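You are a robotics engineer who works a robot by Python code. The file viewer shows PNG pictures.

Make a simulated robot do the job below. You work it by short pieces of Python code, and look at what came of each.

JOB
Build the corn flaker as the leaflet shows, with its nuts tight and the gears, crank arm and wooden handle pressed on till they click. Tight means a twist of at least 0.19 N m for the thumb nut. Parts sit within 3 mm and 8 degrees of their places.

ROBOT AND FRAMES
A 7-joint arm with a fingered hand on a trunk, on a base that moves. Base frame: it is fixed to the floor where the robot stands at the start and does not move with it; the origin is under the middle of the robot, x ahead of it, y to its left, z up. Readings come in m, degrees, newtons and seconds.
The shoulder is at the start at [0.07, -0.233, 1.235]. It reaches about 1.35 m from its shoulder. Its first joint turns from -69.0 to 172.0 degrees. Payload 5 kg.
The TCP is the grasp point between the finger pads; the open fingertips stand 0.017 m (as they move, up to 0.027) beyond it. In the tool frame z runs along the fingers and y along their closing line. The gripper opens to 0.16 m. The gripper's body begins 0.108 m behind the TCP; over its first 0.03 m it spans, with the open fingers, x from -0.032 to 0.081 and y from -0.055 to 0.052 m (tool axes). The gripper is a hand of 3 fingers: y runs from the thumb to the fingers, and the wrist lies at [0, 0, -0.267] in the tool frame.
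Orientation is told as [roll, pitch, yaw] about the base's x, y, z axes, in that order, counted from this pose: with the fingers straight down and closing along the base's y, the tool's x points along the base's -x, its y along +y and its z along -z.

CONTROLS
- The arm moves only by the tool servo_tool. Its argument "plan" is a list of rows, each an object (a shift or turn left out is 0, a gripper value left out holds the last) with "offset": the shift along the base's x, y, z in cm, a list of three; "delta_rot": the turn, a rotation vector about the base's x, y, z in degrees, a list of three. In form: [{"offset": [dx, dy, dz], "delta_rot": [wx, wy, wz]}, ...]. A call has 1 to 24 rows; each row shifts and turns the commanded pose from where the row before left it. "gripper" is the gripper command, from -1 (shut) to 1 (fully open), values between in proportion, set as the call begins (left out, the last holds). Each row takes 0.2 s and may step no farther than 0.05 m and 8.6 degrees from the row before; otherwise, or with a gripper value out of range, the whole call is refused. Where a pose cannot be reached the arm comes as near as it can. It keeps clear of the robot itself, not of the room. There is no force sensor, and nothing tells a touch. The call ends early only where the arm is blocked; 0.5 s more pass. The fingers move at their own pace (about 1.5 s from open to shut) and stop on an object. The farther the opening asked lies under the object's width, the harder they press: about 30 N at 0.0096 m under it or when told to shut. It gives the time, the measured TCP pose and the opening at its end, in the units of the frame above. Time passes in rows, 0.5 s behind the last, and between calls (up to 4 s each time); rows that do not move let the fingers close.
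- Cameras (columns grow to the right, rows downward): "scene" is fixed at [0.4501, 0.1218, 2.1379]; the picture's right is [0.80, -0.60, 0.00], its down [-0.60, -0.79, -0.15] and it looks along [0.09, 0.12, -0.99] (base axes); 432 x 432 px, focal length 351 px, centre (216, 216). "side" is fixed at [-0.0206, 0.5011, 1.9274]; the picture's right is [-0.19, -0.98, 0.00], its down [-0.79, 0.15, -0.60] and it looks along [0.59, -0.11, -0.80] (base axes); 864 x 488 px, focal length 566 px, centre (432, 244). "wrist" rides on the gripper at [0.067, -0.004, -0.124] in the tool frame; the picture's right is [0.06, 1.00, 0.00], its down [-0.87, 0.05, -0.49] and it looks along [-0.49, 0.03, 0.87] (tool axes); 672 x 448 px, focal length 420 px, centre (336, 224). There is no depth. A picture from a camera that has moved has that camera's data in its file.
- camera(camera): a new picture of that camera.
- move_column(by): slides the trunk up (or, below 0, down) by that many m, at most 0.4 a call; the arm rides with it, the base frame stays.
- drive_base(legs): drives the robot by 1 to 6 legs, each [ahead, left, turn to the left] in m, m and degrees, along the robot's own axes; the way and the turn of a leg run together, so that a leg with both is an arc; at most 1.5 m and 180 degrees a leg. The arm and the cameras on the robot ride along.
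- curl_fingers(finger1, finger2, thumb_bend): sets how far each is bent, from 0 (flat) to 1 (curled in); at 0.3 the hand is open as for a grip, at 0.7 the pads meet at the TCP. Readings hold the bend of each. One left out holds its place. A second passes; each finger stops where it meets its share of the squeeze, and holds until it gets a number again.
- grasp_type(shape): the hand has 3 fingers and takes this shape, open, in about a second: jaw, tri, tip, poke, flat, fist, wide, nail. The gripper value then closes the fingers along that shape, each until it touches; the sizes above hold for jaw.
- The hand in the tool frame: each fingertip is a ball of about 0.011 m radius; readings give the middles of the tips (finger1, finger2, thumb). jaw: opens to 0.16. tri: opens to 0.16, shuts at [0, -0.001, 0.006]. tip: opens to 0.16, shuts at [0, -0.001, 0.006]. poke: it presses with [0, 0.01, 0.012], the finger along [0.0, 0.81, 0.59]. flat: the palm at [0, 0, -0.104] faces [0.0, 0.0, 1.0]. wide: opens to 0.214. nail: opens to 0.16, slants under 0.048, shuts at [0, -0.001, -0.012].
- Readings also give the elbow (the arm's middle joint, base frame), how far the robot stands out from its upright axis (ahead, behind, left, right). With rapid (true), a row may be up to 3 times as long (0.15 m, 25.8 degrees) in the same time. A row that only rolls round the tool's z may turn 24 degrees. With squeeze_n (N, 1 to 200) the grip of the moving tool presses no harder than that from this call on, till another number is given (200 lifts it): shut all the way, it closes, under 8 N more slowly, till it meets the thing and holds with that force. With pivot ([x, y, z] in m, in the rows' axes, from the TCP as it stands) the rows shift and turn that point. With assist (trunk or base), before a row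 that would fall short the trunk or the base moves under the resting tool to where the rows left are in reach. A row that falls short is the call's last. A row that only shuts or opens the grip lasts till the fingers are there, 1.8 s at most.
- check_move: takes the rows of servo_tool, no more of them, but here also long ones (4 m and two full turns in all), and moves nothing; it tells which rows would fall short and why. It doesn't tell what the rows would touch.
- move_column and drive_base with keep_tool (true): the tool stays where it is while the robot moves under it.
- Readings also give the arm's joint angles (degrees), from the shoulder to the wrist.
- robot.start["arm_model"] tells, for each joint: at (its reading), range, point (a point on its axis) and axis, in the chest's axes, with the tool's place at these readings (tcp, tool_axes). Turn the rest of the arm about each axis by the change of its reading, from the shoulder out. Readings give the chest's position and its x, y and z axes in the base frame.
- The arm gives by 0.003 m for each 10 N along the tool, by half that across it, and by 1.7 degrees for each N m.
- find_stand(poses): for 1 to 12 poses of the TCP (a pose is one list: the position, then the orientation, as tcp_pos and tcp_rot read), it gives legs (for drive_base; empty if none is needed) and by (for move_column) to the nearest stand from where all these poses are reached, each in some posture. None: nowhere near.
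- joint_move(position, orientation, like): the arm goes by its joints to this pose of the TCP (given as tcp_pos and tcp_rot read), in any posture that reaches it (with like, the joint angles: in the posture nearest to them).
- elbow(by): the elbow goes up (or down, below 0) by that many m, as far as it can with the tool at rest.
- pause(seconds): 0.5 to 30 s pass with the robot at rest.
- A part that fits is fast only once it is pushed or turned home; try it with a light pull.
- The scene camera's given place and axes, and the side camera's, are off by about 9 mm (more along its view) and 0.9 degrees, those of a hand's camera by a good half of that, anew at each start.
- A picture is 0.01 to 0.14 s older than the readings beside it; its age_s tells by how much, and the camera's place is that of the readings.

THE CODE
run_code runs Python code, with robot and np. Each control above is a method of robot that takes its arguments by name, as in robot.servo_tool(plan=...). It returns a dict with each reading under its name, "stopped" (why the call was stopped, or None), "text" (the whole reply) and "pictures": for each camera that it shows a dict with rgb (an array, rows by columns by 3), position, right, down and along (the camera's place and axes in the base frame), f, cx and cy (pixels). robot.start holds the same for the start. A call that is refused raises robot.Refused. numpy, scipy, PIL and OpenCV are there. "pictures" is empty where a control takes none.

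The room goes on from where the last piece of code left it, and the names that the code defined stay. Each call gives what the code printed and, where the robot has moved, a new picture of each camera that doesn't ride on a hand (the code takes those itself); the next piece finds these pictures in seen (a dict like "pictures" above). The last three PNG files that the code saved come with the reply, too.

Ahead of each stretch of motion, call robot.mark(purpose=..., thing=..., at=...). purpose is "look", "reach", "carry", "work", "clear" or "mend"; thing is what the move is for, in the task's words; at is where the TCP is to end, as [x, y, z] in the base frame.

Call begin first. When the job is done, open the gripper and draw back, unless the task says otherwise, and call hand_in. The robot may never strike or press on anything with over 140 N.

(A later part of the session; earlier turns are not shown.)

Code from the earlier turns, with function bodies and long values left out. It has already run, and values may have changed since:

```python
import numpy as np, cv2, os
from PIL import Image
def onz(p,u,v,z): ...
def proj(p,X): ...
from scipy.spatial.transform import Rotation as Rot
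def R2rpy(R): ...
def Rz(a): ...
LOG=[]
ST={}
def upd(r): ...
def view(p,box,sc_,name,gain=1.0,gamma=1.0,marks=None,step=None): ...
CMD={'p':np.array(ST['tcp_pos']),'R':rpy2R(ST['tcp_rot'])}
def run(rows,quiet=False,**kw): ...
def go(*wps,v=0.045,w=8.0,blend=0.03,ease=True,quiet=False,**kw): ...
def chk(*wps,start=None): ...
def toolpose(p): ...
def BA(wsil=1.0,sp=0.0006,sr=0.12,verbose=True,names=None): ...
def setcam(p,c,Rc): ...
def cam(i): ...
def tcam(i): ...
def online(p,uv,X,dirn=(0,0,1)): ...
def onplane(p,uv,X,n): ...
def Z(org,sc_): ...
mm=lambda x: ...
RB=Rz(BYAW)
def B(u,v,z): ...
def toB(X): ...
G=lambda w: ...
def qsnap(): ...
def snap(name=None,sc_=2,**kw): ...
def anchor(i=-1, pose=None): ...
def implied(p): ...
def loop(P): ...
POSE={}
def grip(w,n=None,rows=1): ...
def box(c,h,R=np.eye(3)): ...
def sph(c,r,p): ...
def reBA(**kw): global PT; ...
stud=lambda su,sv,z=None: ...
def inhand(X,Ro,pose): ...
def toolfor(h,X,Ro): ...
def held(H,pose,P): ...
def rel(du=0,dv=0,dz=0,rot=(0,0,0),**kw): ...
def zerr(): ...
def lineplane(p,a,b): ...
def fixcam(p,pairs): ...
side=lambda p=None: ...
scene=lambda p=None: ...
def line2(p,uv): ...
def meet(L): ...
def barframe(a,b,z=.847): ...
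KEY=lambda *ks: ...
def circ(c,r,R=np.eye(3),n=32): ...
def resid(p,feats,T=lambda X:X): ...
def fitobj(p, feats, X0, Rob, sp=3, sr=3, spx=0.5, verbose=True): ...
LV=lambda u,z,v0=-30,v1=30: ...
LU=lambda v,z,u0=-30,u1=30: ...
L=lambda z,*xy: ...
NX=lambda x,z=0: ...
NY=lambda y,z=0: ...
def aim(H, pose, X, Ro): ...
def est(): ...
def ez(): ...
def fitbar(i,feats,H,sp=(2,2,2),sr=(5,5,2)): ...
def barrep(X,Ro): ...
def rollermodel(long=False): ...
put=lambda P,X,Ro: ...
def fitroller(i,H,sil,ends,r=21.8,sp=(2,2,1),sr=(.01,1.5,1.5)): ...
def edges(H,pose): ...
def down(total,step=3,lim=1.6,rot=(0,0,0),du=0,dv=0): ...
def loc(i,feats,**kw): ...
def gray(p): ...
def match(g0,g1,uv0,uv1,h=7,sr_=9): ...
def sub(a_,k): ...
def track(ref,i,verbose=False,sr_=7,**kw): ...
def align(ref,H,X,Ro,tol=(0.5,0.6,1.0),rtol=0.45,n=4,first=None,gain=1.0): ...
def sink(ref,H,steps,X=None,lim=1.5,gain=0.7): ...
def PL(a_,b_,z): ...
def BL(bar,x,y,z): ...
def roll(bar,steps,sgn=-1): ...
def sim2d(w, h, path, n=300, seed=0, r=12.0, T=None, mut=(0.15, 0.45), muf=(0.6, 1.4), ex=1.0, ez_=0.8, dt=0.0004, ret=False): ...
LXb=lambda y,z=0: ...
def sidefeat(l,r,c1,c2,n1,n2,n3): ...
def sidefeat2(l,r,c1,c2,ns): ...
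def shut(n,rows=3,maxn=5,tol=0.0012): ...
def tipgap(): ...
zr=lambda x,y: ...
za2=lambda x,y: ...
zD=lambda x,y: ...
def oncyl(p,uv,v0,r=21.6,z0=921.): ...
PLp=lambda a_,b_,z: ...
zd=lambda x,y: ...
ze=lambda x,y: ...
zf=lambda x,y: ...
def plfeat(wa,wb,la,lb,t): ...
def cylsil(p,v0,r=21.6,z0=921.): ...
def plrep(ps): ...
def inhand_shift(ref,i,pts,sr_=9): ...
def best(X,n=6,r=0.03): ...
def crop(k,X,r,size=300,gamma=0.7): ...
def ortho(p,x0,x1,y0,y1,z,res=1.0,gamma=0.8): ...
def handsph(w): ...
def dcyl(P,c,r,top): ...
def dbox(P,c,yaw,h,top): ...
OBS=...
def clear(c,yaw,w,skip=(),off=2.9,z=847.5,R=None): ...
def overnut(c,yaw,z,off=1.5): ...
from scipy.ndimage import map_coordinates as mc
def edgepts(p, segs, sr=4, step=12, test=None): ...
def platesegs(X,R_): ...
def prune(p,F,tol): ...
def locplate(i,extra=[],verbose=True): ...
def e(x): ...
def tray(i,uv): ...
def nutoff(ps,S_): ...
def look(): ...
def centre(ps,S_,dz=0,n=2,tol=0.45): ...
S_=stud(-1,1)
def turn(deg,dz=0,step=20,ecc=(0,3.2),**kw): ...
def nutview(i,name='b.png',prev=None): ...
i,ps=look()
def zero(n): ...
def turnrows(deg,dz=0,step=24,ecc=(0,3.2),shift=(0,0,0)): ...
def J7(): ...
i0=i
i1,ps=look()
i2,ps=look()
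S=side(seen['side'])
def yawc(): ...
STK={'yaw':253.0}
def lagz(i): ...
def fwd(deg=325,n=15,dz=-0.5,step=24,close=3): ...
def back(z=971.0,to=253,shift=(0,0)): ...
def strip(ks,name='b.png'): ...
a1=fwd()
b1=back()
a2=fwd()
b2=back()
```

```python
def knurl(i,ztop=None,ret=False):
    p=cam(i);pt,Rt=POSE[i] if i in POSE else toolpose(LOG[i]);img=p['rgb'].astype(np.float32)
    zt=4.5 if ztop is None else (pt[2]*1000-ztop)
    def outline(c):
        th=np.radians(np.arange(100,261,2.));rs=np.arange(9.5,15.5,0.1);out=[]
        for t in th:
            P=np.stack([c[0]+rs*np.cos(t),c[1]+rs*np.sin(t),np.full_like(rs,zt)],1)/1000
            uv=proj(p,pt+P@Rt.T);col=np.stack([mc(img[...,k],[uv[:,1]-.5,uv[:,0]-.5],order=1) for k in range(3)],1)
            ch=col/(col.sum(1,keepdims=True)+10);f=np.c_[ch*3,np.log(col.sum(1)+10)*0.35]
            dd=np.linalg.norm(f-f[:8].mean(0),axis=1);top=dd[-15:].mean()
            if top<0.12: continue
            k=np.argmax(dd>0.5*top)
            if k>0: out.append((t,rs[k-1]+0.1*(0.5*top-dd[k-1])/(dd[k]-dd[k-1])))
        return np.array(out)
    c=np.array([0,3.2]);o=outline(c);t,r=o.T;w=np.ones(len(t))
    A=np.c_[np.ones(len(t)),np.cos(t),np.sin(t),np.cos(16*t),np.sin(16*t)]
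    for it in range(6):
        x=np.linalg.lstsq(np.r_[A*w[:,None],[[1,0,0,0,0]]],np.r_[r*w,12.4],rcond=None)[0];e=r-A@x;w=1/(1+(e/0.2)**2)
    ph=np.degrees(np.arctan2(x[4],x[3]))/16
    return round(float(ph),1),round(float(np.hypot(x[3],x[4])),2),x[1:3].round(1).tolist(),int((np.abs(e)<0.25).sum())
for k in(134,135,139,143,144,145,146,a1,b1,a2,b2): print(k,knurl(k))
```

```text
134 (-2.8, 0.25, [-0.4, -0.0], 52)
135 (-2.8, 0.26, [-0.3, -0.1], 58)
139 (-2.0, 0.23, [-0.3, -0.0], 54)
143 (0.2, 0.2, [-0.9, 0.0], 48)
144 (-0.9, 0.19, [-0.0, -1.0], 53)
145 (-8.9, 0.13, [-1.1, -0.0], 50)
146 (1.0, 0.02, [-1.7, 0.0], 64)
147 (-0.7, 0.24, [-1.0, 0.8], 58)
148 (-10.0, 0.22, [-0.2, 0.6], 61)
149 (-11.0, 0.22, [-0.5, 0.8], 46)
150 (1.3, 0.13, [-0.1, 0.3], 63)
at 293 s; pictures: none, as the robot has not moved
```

```python
def knurl(i,zt=4.5):
    p=cam(i);pt,Rt=POSE[i] if i in POSE else toolpose(LOG[i]);img=p['rgb'].astype(np.float32)
    def outline(c):
        th=np.radians(np.arange(100,261,2.));rs=np.arange(9.5,15.5,0.1);out=[]
        for t in th:
            P=np.stack([c[0]+rs*np.cos(t),c[1]+rs*np.sin(t),np.full_like(rs,zt)],1)/1000
            uv=proj(p,pt+P@Rt.T);col=np.stack([mc(img[...,k],[uv[:,1]-.5,uv[:,0]-.5],order=1) for k in range(3)],1)
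            ch=col/(col.sum(1,keepdims=True)+10);f=np.c_[ch*3,np.log(col.sum(1)+10)*0.35]
            dd=np.linalg.norm(f-f[:8].mean(0),axis=1);top=dd[-15:].mean()
            if top<0.12: continue
            k=np.argmax(dd>0.5*top)
            if k>0: out.append((t,rs[k-1]+0.1*(0.5*top-dd[k-1])/(dd[k]-dd[k-1])))
        return np.array(out)
    c=np.array([0,3.2])
    for k in range(3):
        t,r=outline(c).T;w=np.ones(len(t))
        A=np.c_[np.ones(len(t)),np.cos(t),np.sin(t),np.cos(16*t),np.sin(16*t)]
        for it in range(8):
            x=np.linalg.lstsq(np.r_[A*w[:,None],[[5,0,0,0,0]]],np.r_[r*w,5*12.4],rcond=None)[0];e=r-A@x;w=1/(1+(e/0.2)**2)
        c=c+x[1:3]
    ph=np.degrees(np.arctan2(x[4],x[3]))/16
    return round(float(ph),1),round(float(np.hypot(x[3],x[4])),2),c.round(1).tolist(),int((np.abs(e)<0.25).sum())
for k in(134,135,139,143,144,145,146,a1,b1,a2,b2): print(k,knurl(k))
ks=[b2]
for k in range(3):
    j=fwd(108,dz=-0.3,close=3 if k==0 else 0,step=18);ks.append(j);print('   knurl',knurl(j))
    if lagz(j)[0]>0.25: break
strip(ks)
```

```text
134 (-2.1, 0.27, [-0.5, 3.2], 59)
135 (-2.4, 0.26, [-0.5, 3.2], 55)
139 (-1.8, 0.23, [-0.5, 3.2], 55)
143 (-1.5, 0.25, [-1.0, 3.2], 50)
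144 (-5.2, 0.18, [-0.2, 2.2], 47)
145 (-4.9, 0.16, [-1.1, 3.3], 50)
146 (4.5, 0.21, [-2.4, 3.6], 49)
147 (4.1, 0.28, [-1.1, 4.1], 62)
148 (-6.7, 0.21, [-0.4, 3.8], 63)
149 (-7.1, 0.21, [-0.5, 4.0], 50)
150 (1.8, 0.15, [-0.3, 3.5], 59)
fwd to 145 J7 -50.3 lag (0.11, 1.5) off [-0.9 -0.2  0. ] w 0.0147 t 296.0
   knurl (1.4, 0.24, [0.8, 3.8], 54)
fwd to 37 J7 55.7 lag (0.48, 1.6) off [0.4 0.8 0. ] w 0.0144 t 297.8
   knurl (1.9, 0.27, [0.9, 3.5], 47)
at 298 s; pictures: scene, side, b.png
```

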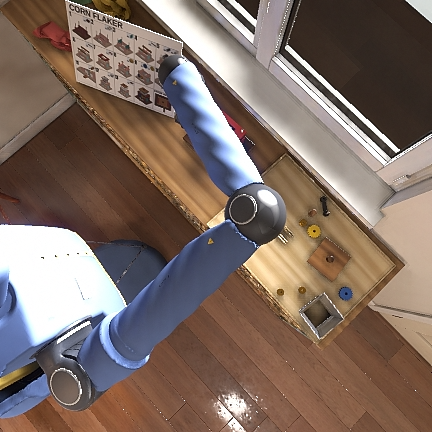

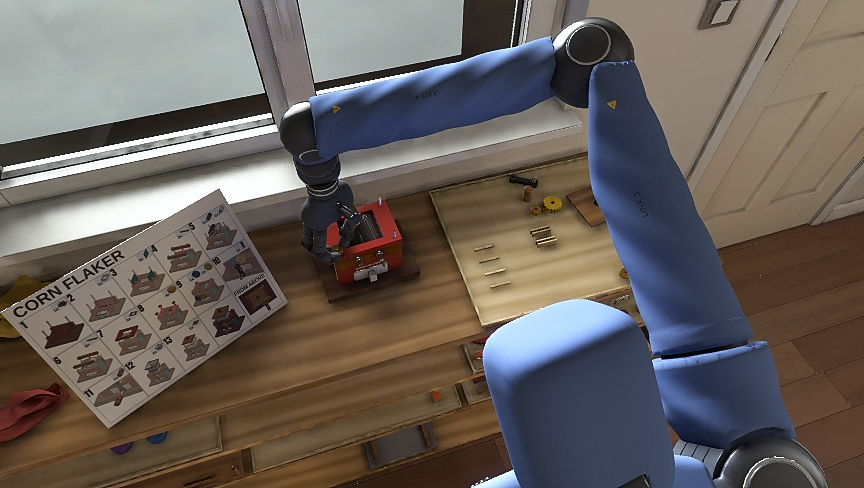

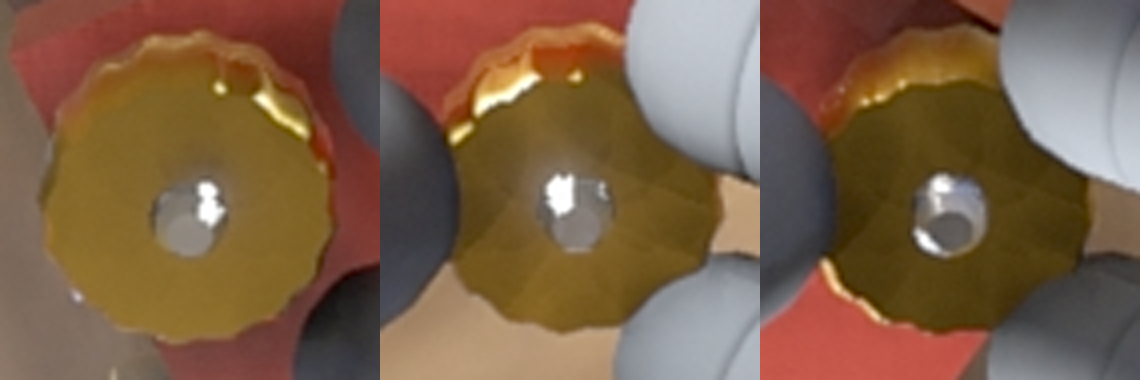

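```python
def dph(a,b): return (a-b+11.25)%22.5-11.25
def screw(ph0,maxs=4,part=108,n=15,z=970.6):
    ks=[]
    for s in range(maxs):
        first=False
        if STK['yaw']<-60:
            j=back(z=z);ph0=knurl(j)[0];first=True;print('   knurl',knurl(j))
        j=fwd(min(part,STK['yaw']+72),n=n,dz=-0.3,close=3 if first else 0,step=18);ks.append(j);k_=knurl(j);print('   knurl',k_,'slip',round(dph(k_[0],ph0),1))
        if abs(dph(k_[0],ph0))>2.5 or lagz(j)[0]>0.75: break
        ph0=k_[0]
    strip(ks[-4:]);return k_[0]
ph=screw(1.9)
```

```text
fwd to -71 J7 162.6 lag (0.0, 1.9) off [ 0.3 -0.3  0. ] w 0.0143 t 299.8
   knurl (2.4, 0.27, [0.5, 3.7], 49) slip 0.5
back J7 -139.2 off [-0.5 -1.   0. ] z 972.8 elbow [0.4669, 0.2838, 1.5994]
   knurl (10.9, 0.27, [0.6, 3.6], 65)
fwd to 145 J7 -50.0 lag (0.16, 2.4) off [-1.   0.5  0. ] w 0.0143 t 307.4
   knurl (7.9, 0.28, [1.5, 3.4], 26) slip -3.0
at 307 s; pictures: scene, side, b.png
```

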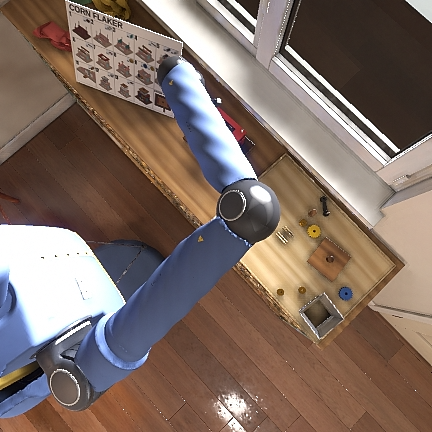

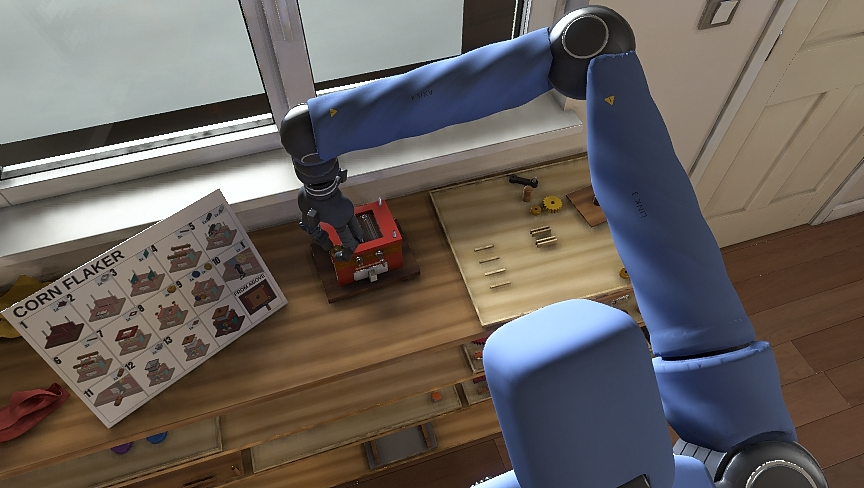

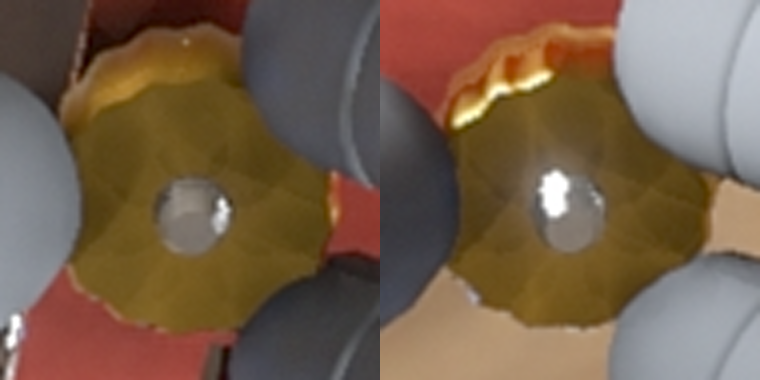

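```python
j0=len(LOG)-1
j=fwd(34,dz=-0.3,close=0,step=12);print(knurl(j0),knurl(j))
Image.fromarray(np.hstack([view(cam(k),(295,145,390,240),6,None,gamma=0.7) for k in(j0-1,j0,j)])).save('b.png')
```

```text
fwd to 111 J7 -18.3 lag (-0.16, 3.0) off [-0.2  0.5  0. ] w 0.0144 t 308.5
(7.9, 0.28, [1.5, 3.4], 26) (9.6, 0.2, [1.6, 3.2], 34)
at 308 s; pictures: scene, side, b.png
```

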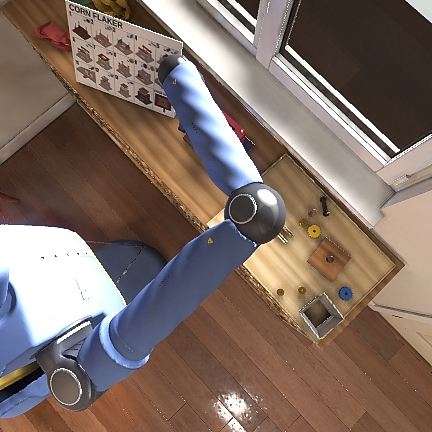

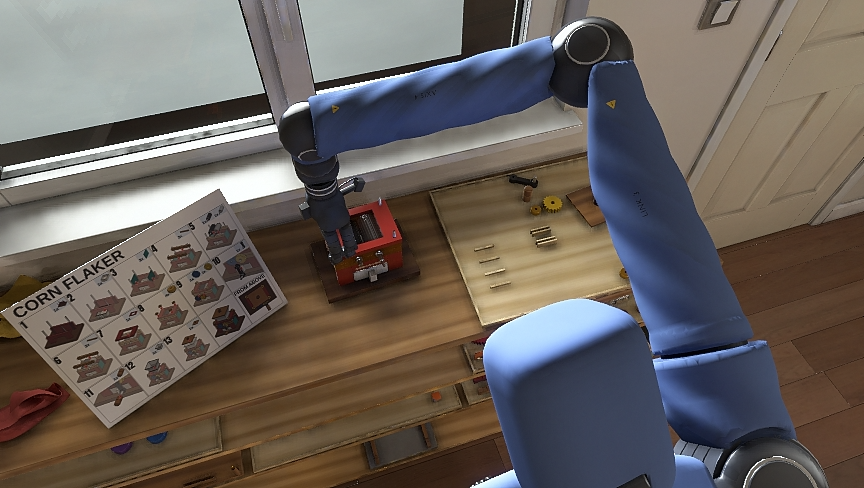

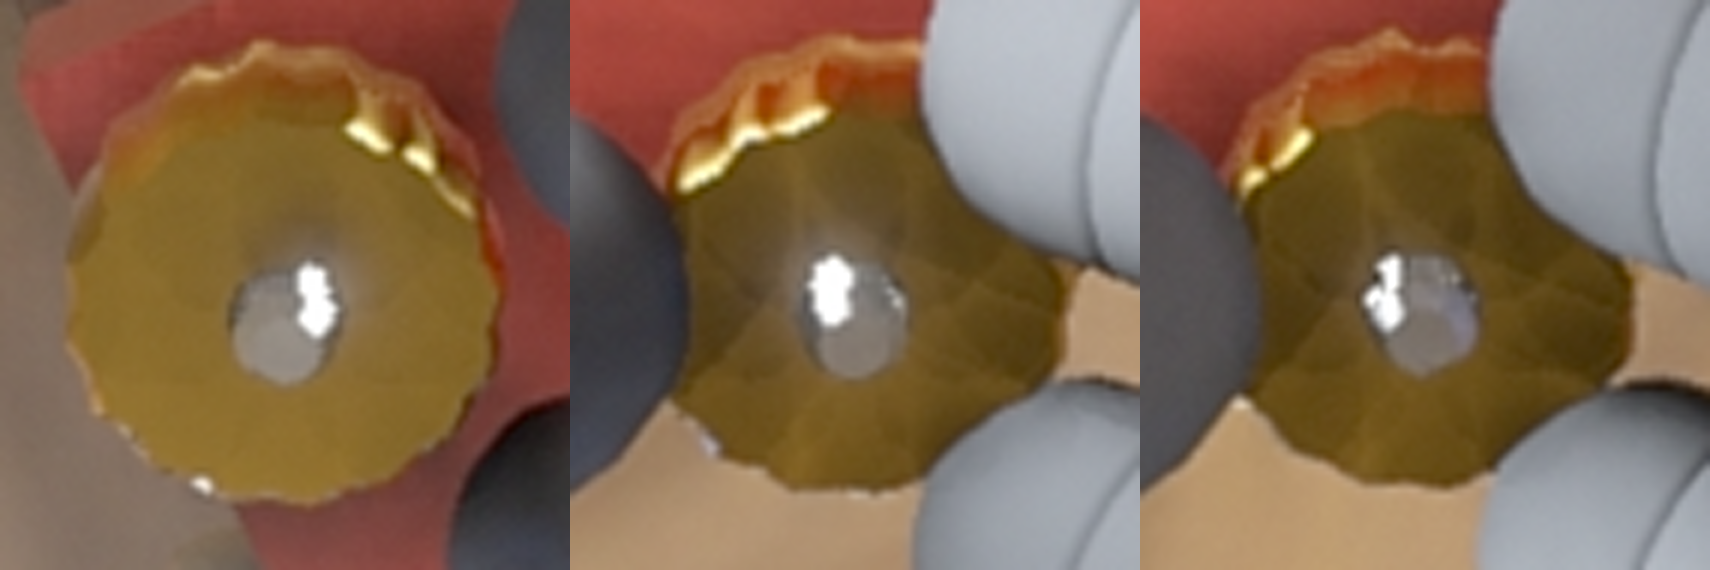

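```python
def screw(ph0,maxs=4,part=101,n=15,z=968.7,tol=3.5):
    ks=[len(LOG)-1]
    for s in range(maxs):
        first=False
        if STK['yaw']<-55:
            j=back(z=z);ph0=knurl(j)[0];first=True;print('   knurl',knurl(j));ks.append(j)
        j=fwd(min(part,STK['yaw']+72),n=n,dz=-0.2,close=3 if first else 0,step=18);ks.append(j);k_=knurl(j);print('   knurl',k_,'slip',round(dph(k_[0],ph0),1))
        if abs(dph(k_[0],ph0))>tol or lagz(j)[0]>0.75: break
        ph0=k_[0]
    strip(ks[-4:]);return k_[0]
ph=screw(9.6,maxs=2)
```

```text
fwd to 10 J7 82.3 lag (-0.04, 3.6) off [ 0.4 -0.3  0. ] w 0.0144 t 310.2
   knurl (2.7, 0.22, [2.1, 2.8], 37) slip -6.9
at 310 s; pictures: scene, side, b.png
```

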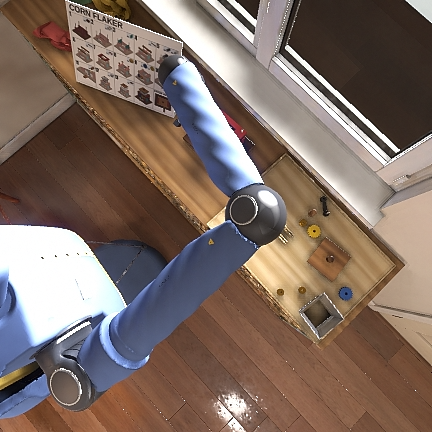

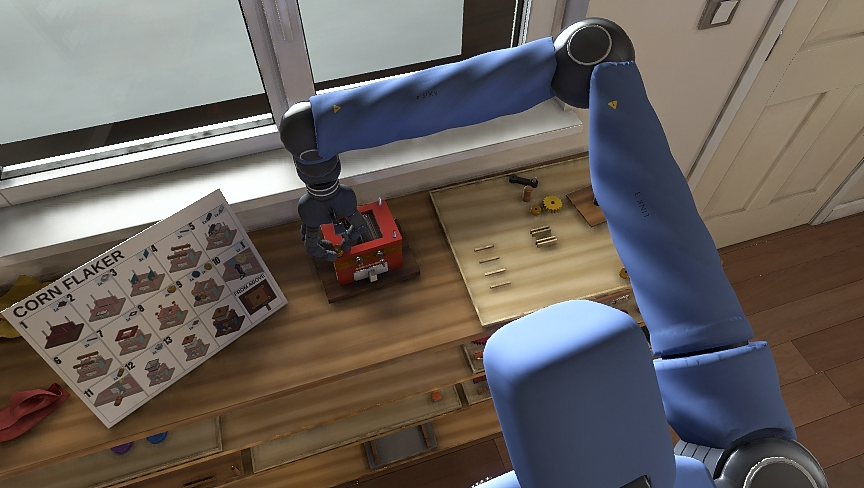

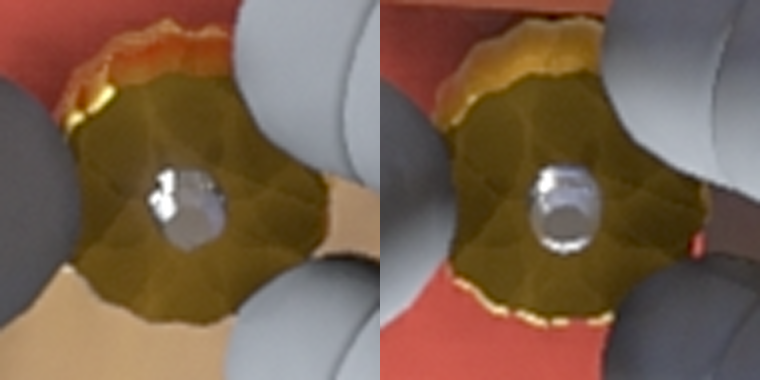

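```python
j0=len(LOG)-1
view(cam(j0),(0,0,672,448),2,'w0.png',gamma=0.8)
print(mm(ST['fingertips']).tolist())
run(zero(1)+[{'offset':[0,0,-0.15]}],gripper=G(0.027),squeeze_n=200,quiet=True)
j1,ps=look();print('open z',toB(ps[0]),knurl(j1))
run(zero(2),gripper=-1,squeeze_n=15,quiet=True)
j2,ps=look();print('shut z',toB(ps[0]),knurl(j2),lagz(j2))
j3=fwd(34,dz=0,close=0,step=8);print(knurl(j3),mm(ST['fingertips']).tolist())
Image.fromarray(np.hstack([view(cam(k),(270,120,430,270),3,None,gamma=0.7) for k in(j1,j2,j3)])).save('b.png')
```

```text
[[14.8, 14.5, 5.7], [-15.2, 18.0, 5.7], [0.5, -17.9, 5.0]]
open z [-50.1  61.5 972.1] (2.9, 0.22, [1.5, 2.9], 75)
shut z [-49.8  61.  971.6] (3.0, 0.21, [1.8, 3.4], 52) (0.01, 3.3)
fwd to -24 J7 115.5 lag (0.65, 3.2) off [ 1.3 -1.3  0. ] w 0.0147 t 314.6
(2.9, 0.22, [-0.1, 3.3], 49) [[15.3, 15.8, 4.7], [-15.4, 19.2, 7.2], [-0.2, -18.3, 4.9]]
at 315 s; pictures: scene, side, w0.png, b.png
```

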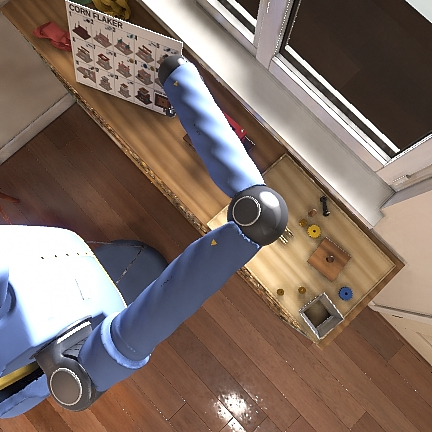

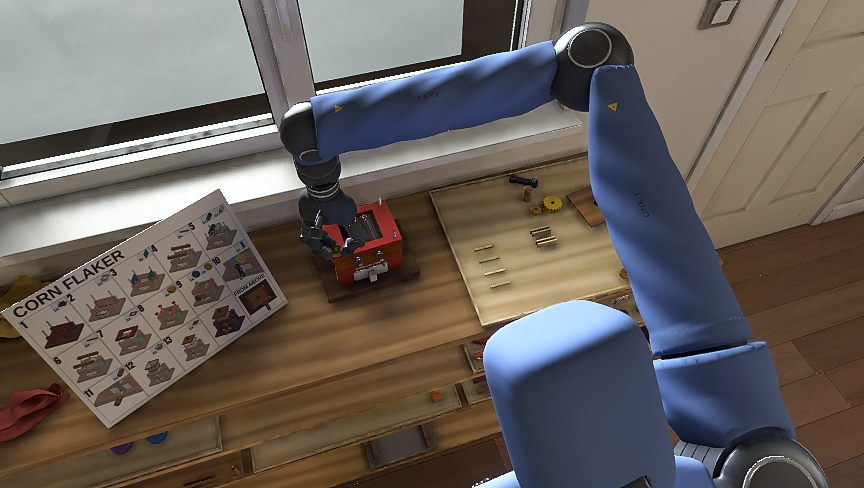

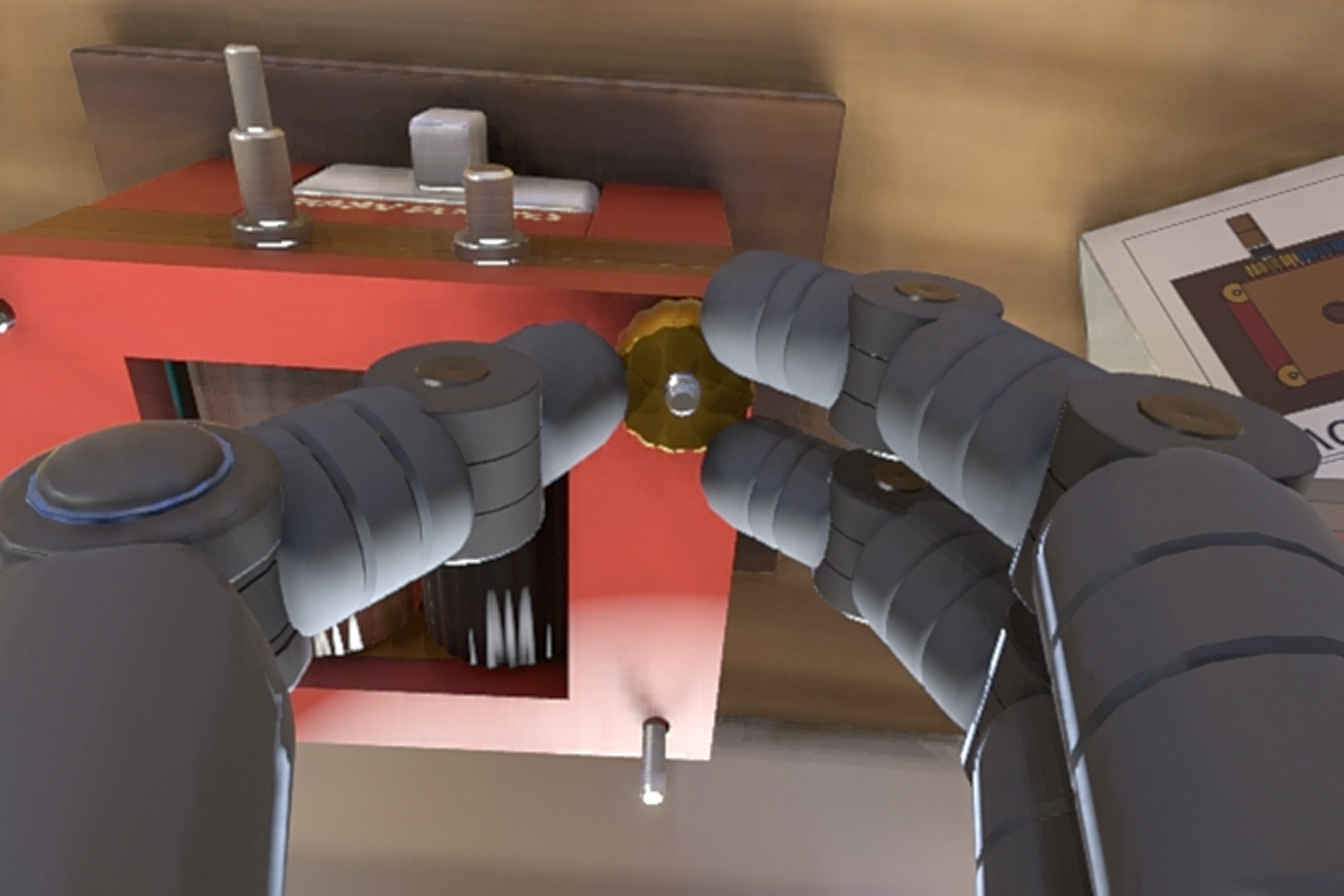

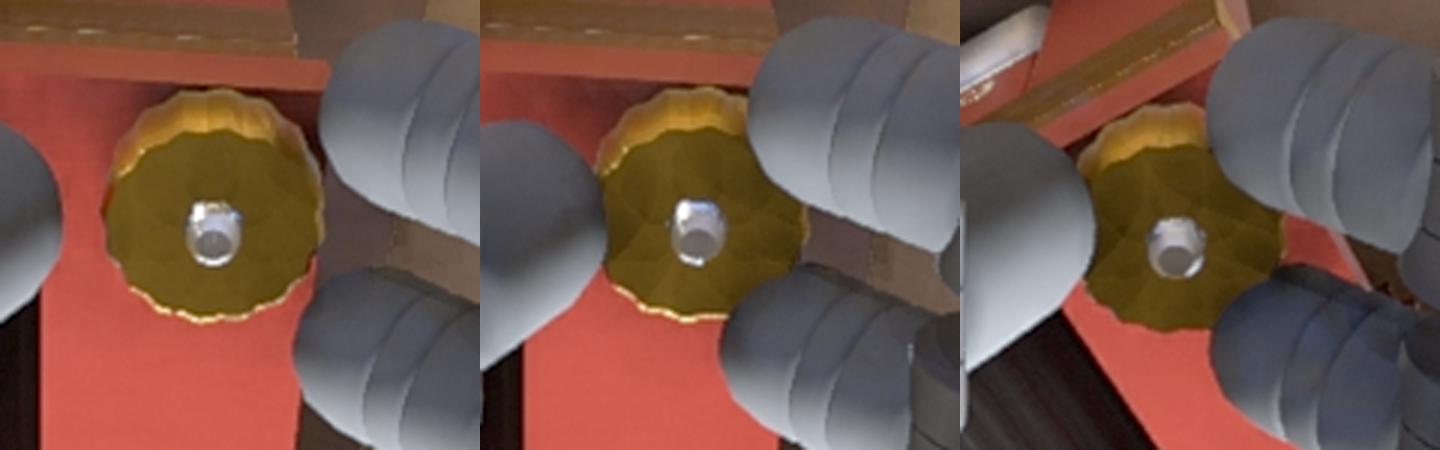

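```python
import inspect
robot.mark(purpose='work',thing='thumb nut 1',at=CMD['p'].tolist())
i0=len(LOG)-1;print(knurl(i0),lagz(i0))
j=fwd(12,n=18,dz=0,close=1,step=12);print(knurl(j),lagz(j),ST['fingertips'])
strip([i0,j])
print([k for k in ST])
```

```text
(2.9, 0.22, [-0.1, 3.3], 49) (0.65, 3.2)
fwd to -36 J7 128.3 lag (0.47, 3.4) off [ 1.3 -1.8  0. ] w 0.0151 t 315.5
(-0.7, 0.23, [-0.2, 3.3], 44) (0.47, 3.4) [[0.0146, 0.015, 0.0047], [-0.0154, 0.0192, 0.0072], [-0.0002, -0.0183, 0.0049]]
['stopped', 'clock', 'tcp_pos', 'tcp_rot', 'grip_width', 'shape', 'bend', 'fingertips', 'joint angles', 'elbow', 'trunk travel left (down, up)', 'robot x, y, heading', 'stands out', 'chest position', 'chest axes', 'arm_model', "joints allow a turn about the tool's z of"]
at 315 s; pictures: scene, side, b.png
```

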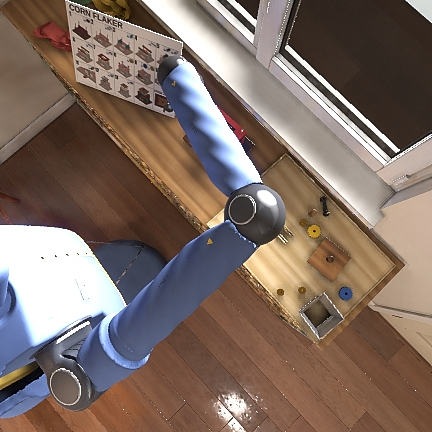

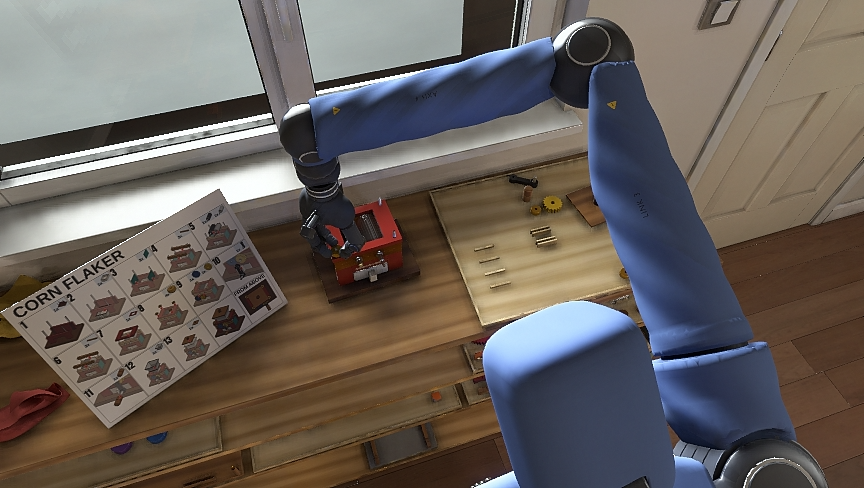

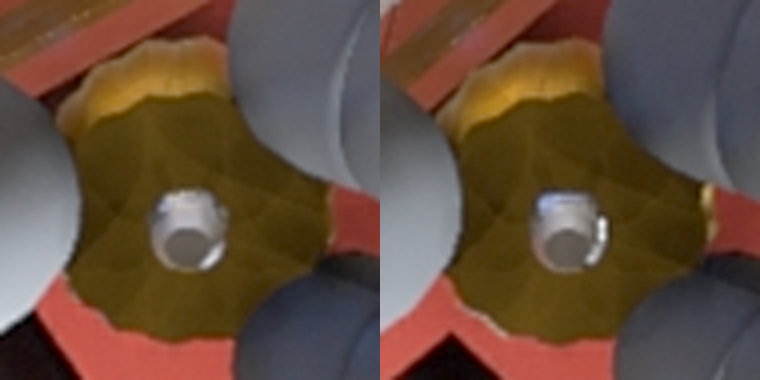

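```python
for k in range(len(LOG)-14,len(LOG)): print(k,np.round(LOG[k]['tips']*1000,1).tolist(),LOG[k]['q'][6],LOG[k]['w'])
j2_=fwd(16,n=18,dz=0,close=0,step=16);print(knurl(j2_),lagz(j2_),ST['fingertips'])
strip([i0,j,j2_])
```

```text
148 [[15.6, 24.5, 6.7], [-15.1, 25.1, 6.8], [0.8, -26.3, 5.1]] -139.1 0.0266
149 [[15.3, 17.2, 6.0], [-15.3, 18.2, 6.0], [-0.2, -18.2, 4.7]] 162.7 0.0162
150 [[14.7, 24.1, 5.9], [-13.9, 23.7, 6.2], [-0.4, -25.1, 5.1]] -139.3 0.0284
151 [[15.3, 16.4, 6.1], [-15.1, 19.2, 6.3], [0.2, -18.3, 4.7]] -50.3 0.0147
152 [[15.3, 16.4, 6.1], [-15.1, 19.2, 6.3], [0.2, -18.3, 4.7]] 55.7 0.0144
153 [[15.3, 16.4, 6.1], [-15.1, 19.2, 6.3], [0.2, -18.3, 4.7]] 162.6 0.0143
154 [[15.0, 23.6, 5.6], [-14.7, 24.9, 5.4], [0.0, -26.0, 4.6]] -139.2 0.0274
155 [[14.9, 16.3, 6.0], [-15.2, 18.0, 5.7], [-0.1, -17.7, 3.9]] -50.0 0.0143
156 [[14.9, 16.3, 6.0], [-15.2, 18.0, 5.7], [-0.1, -17.7, 3.9]] -18.3 0.0144
157 [[14.8, 14.5, 5.7], [-15.2, 18.0, 5.7], [0.5, -17.9, 5.0]] 82.3 0.0144
158 [[14.6, 23.8, 5.8], [-14.8, 23.8, 6.1], [-0.7, -25.6, 5.2]] 82.1 0.0272
159 [[14.7, 18.0, 5.6], [-15.1, 17.0, 6.1], [0.2, -19.3, 5.6]] 82.1 0.0155
160 [[15.3, 15.8, 4.7], [-15.4, 19.2, 7.2], [-0.2, -18.3, 4.9]] 115.5 0.0147
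161 [[14.6, 15.0, 4.7], [-15.4, 19.2, 7.2], [-0.2, -18.3, 4.9]] 128.3 0.0151
fwd to -52 J7 143.6 lag (0.4, 3.3) off [ 1.  -1.2  0. ] w 0.0151 t 316.2
(11.0, 0.32, [0.2, 3.9], 29) (0.4, 3.3) [[0.0146, 0.015, 0.0047], [-0.0154, 0.0192, 0.0072], [-0.0002, -0.0183, 0.0049]]
at 316 s; pictures: scene, side, b.png
```

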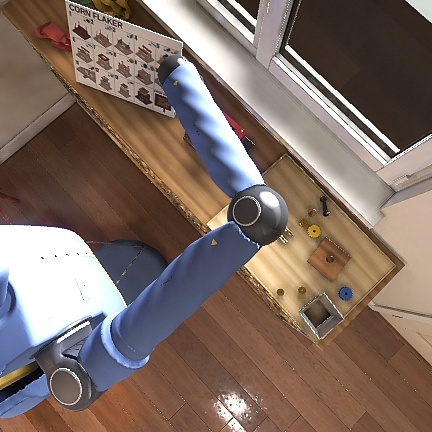

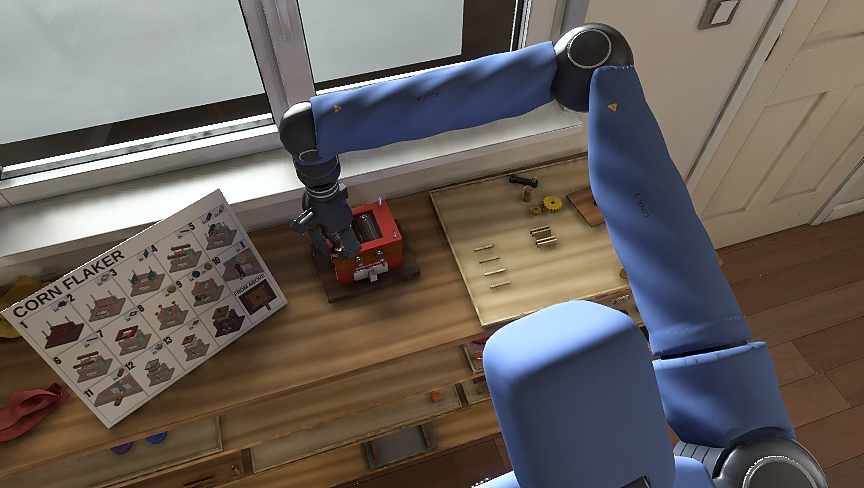

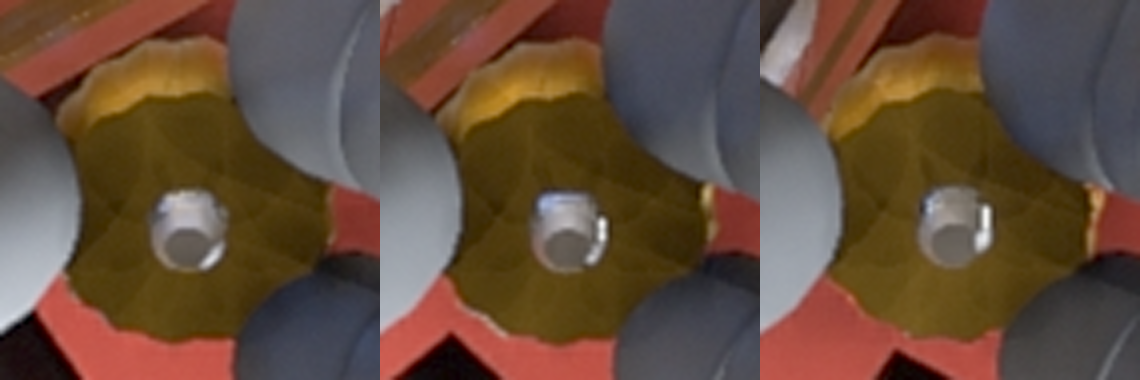

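```python
print([ (k,np.round(Rot.from_matrix(POSE[k][1]@LOG[k]['cmd'][1].T).as_rotvec(degrees=True)[2],2)) for k in range(146,len(LOG)) if k in POSE])
j3_=fwd(18,n=26,dz=0,close=1,step=18);print(knurl(j3_),lagz(j3_),ST['fingertips'],ST['tcp_rot'],R2rpy(CMD['R']))
strip([j,j2_,j3_])
```

```text
[(146, np.float64(0.03)), (147, np.float64(-0.2)), (148, np.float64(0.06)), (149, np.float64(-0.09)), (150, np.float64(-0.04)), (151, np.float64(0.11)), (152, np.float64(0.48)), (153, np.float64(0.0)), (154, np.float64(-0.22)), (155, np.float64(0.16)), (156, np.float64(-0.16)), (157, np.float64(-0.04)), (158, np.float64(-0.05)), (159, np.float64(0.01)), (160, np.float64(0.65)), (161, np.float64(0.47)), (162, np.float64(0.4))]
fwd to -70 J7 160.8 lag (0.8, 4.1) off [ 0.6 -2.5  0. ] w 0.014 t 317.2
(-7.5, 0.2, [0.1, 2.9], 20) (0.8, 4.1) [[0.0147, 0.0109, 0.004], [-0.0154, 0.0192, 0.0072], [0.0001, -0.0156, 0.0034]] [-0.3, 0.0, -70.1] [ -0.3259  -0.0619 -69.9738]
at 317 s; pictures: scene, side, b.png
```

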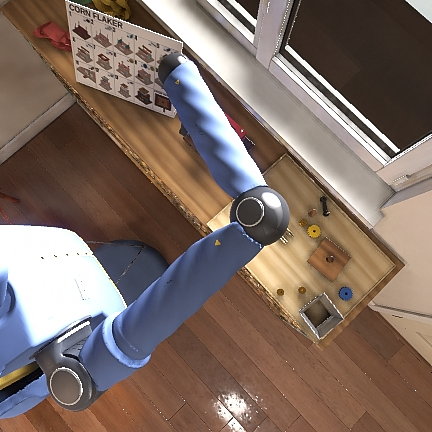

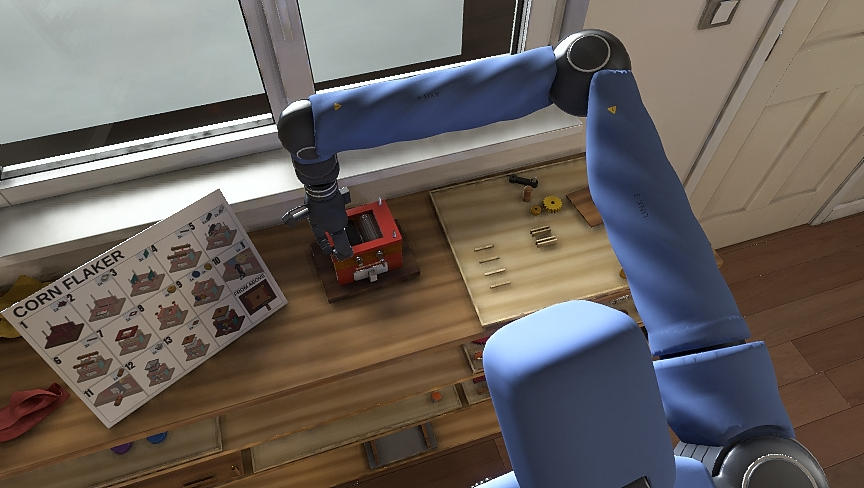

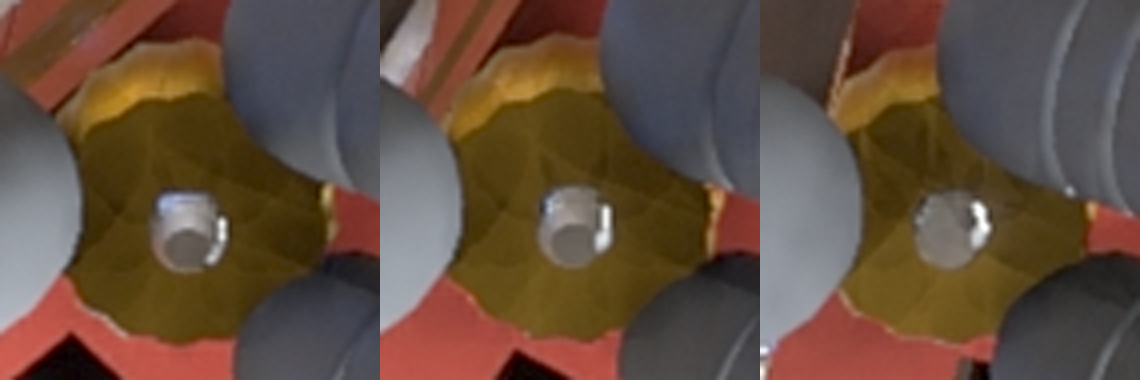

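```python
cD=np.array([0.6121,-0.0742])
p0=CMD['p'].copy()
wps=[(np.array([p0[0],p0[1],1.005]),-68),(np.array([0.69,0.38,1.02]),10),(np.array([0.65,0.12,0.99]),130),(overnut(cD,200,925),198),(overnut(cD,200,876),200)]
chk(*wps)
print(clear(cD*1000,200,35,skip=('D','nutD','B','nutB')),list(OBS))
```

```text
every row is in reach
fingertips at the last pose, as now bent (base frame): [[0.63, -0.08, 0.875], [0.604, -0.097, 0.872], [0.606, -0.059, 0.875]]
(7.8813085748892675, 'rimF') ['nutA', 'nutB', 'nutC', 'nutD', 'yellow', 'blue', 'handle', 'lid', 'knob', 'hold1', 'hold2', 'hopper', 'crank', 'pin', 'rimF']
at 317 s; pictures: scene, side
```

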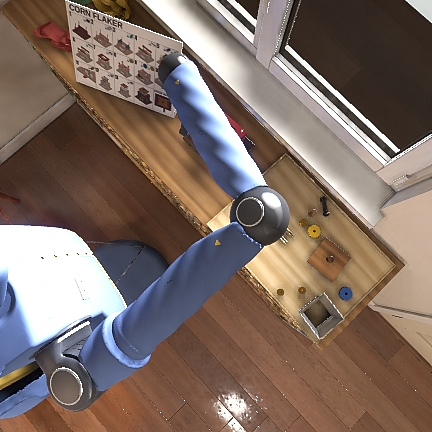

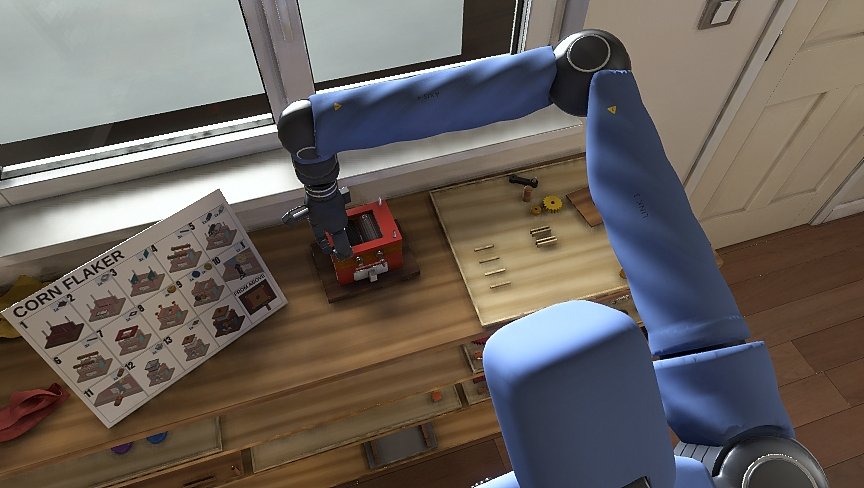

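```python
robot.mark(purpose='clear',thing='thumb nut 1',at=[p0[0],p0[1],0.985])
run(zero(1)+[{'offset':[0,0,0.3]}],gripper=G(0.035),squeeze_n=200,quiet=True)
i,ps=look();print(lagz(i),knurl(i),ST['grip_width']);irel=i
robot.mark(purpose='reach',thing='thumb nut 2',at=overnut(cD,200,845.5,2.5).tolist())
go(*wps,w=13,rapid=True)
i=snap('a.png',marks=[np.array([cD[0],cD[1],0.8425])]);nutview(irel,prev=j3_)
```

```text
(-0.04, 1.8) (-9.5, 0.08, [1.5, 2.7], 68) 0.0364
t 324.6 tcp [ 0.6135 -0.0764  0.8796] [0.4, 0.0, -160.2] err mm [ 1.9 -3.6  3.6] deg [-0.38 -0.14 -0.2 ] w 0.0364 q [124.1, 61.4, -133.5, 121.6, -71.5, 6.2, -144.5]
snap 165 pose [613.6 -75.4 880.2] [   0.36   -0.01 -160.19] vs cmd [ 2.  -2.6  4.2] [-0.35 -0.11 -0.19]
at 325 s; pictures: scene, side, a.png, b.png
```

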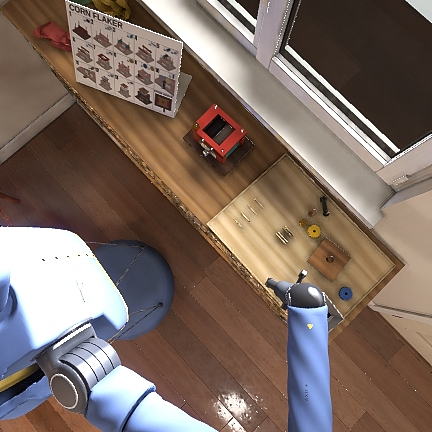

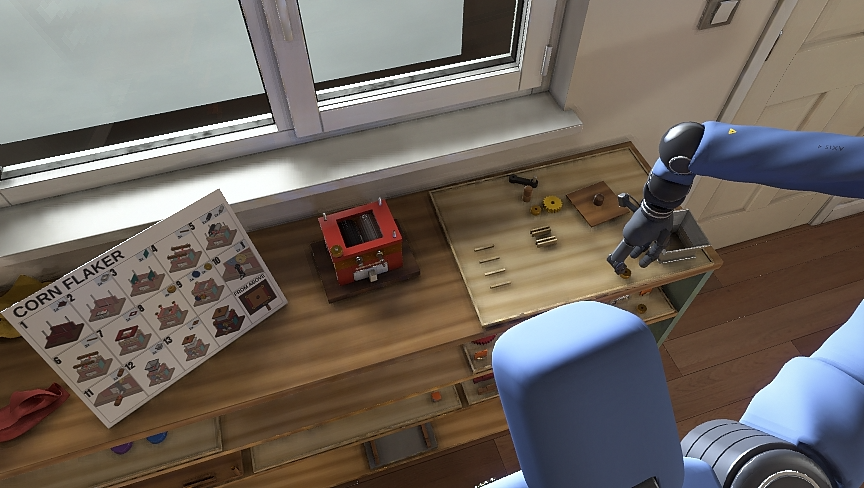

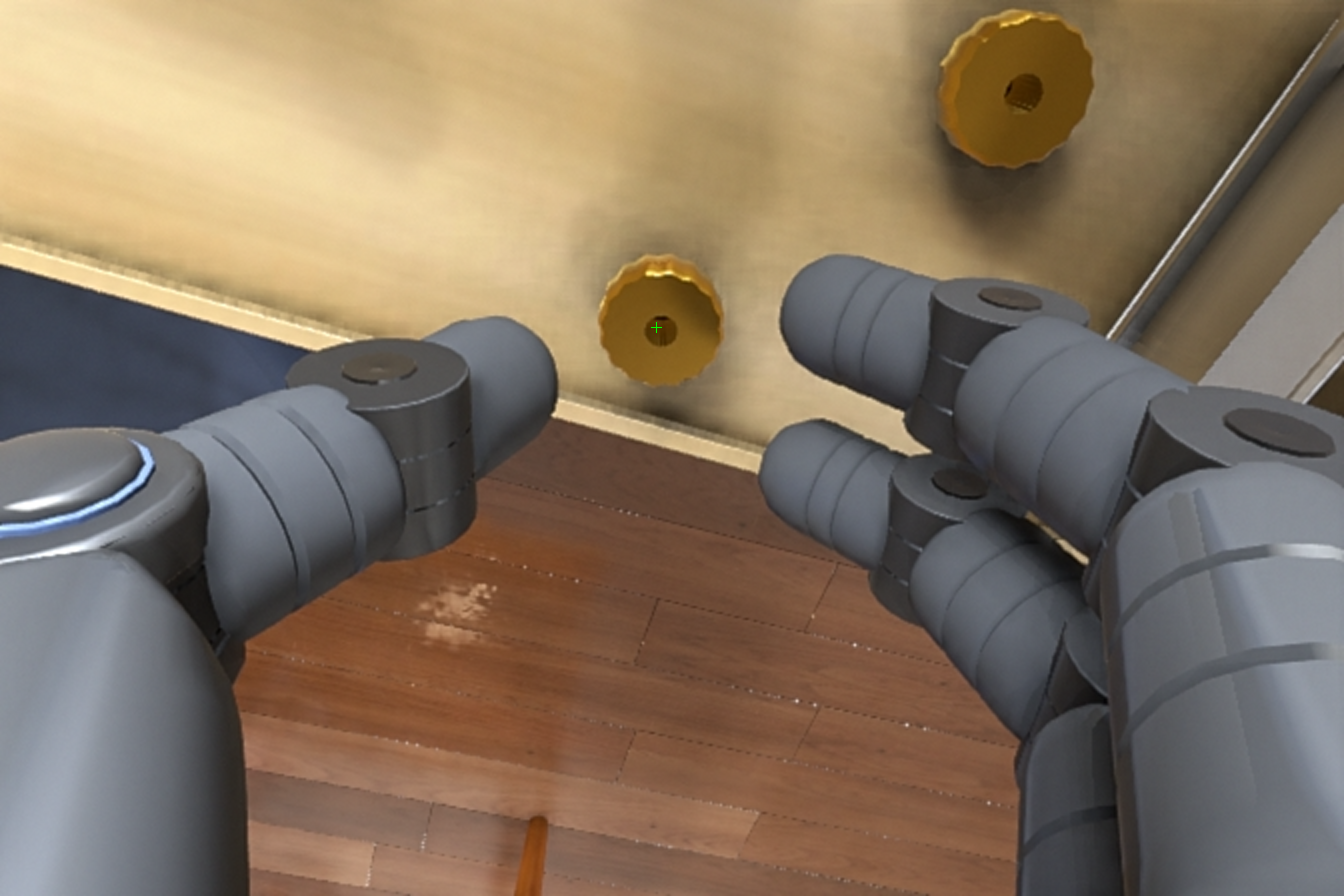

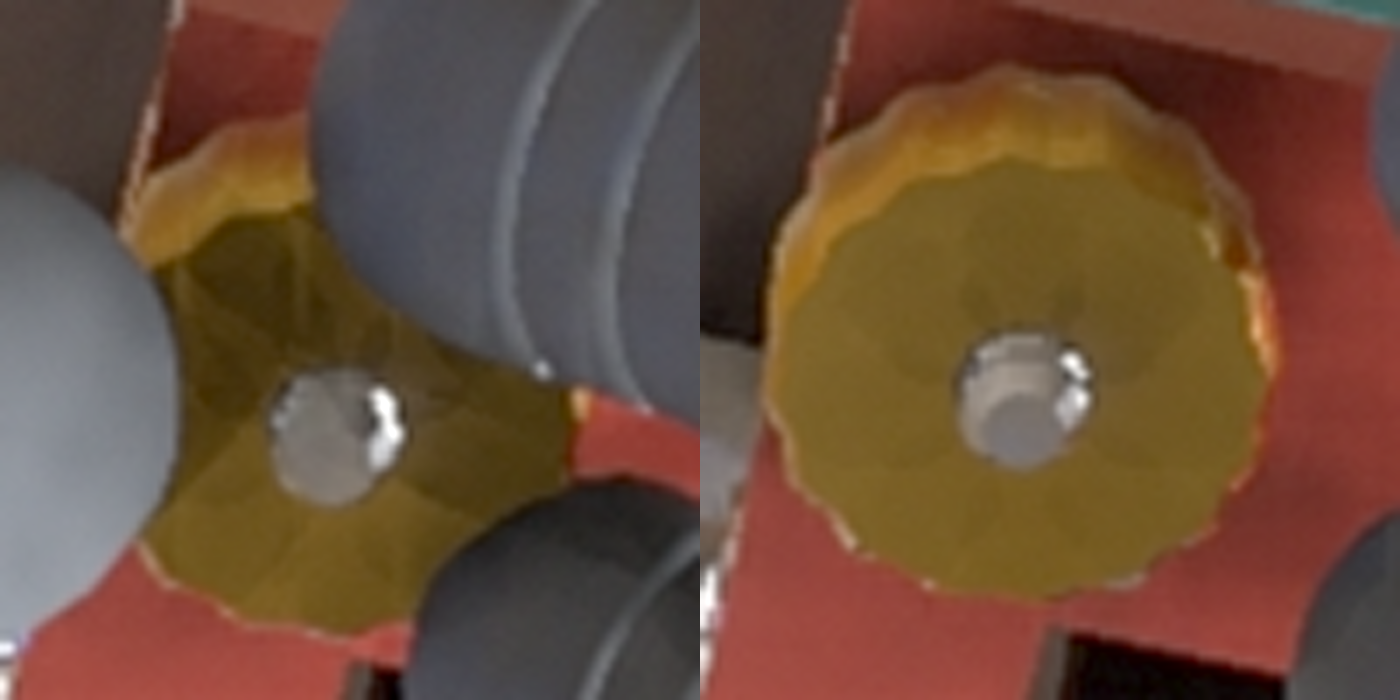

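```python
print(ST['elbow'],ST['trunk travel left (down, up)'],ST['chest position'])
r=upd(robot.camera(camera='wrist')) if False else None
i=snap();p=cam(i)
print(mm(onz(p,(661/2,330/2),0.8425)),mm(onz(p,(1023/2,93/2),0.8425)))
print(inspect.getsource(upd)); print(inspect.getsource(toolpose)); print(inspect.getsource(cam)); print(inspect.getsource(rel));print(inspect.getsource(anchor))
```

```text
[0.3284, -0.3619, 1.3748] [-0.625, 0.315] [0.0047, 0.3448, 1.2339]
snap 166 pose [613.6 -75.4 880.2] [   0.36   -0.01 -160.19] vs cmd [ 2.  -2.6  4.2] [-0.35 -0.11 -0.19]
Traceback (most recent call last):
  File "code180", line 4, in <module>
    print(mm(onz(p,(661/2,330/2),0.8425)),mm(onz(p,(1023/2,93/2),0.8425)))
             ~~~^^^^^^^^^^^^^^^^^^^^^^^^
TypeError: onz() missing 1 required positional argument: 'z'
at 325 s; pictures: none, as the robot has not moved
```

```python
print(mm(onz(p,661/2,330/2,0.8425)),mm(onz(p,1023/2,93/2,0.8425)))
```

```text
[612.  -75.2 842.5] [ 679.4 -117.2  842.5]
at 325 s; pictures: none, as the robot has not moved
```

```python
cD=np.array([0.6120,-0.0750])
go((overnut(cD,200,854,2.5),200),v=0.012)
i=snap('a.png',marks=[np.array([cD[0],cD[1],0.8425])])
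```

```text
t 325.6 tcp [ 0.6125 -0.0752  0.8581] [0.4, 0.0, -160.1] err mm [ 1.4 -2.5  4.1] deg [-0.38 -0.14 -0.1 ] w 0.0364 q [121.2, 61.8, -132.4, 121.3, -70.9, 4.2, -144.7]
snap 167 pose [613.5 -74.9 858.8] [   0.35   -0.07 -160.16] vs cmd [ 2.3 -2.3  4.8] [-0.36 -0.05 -0.16]
at 326 s; pictures: scene, side, a.png
```

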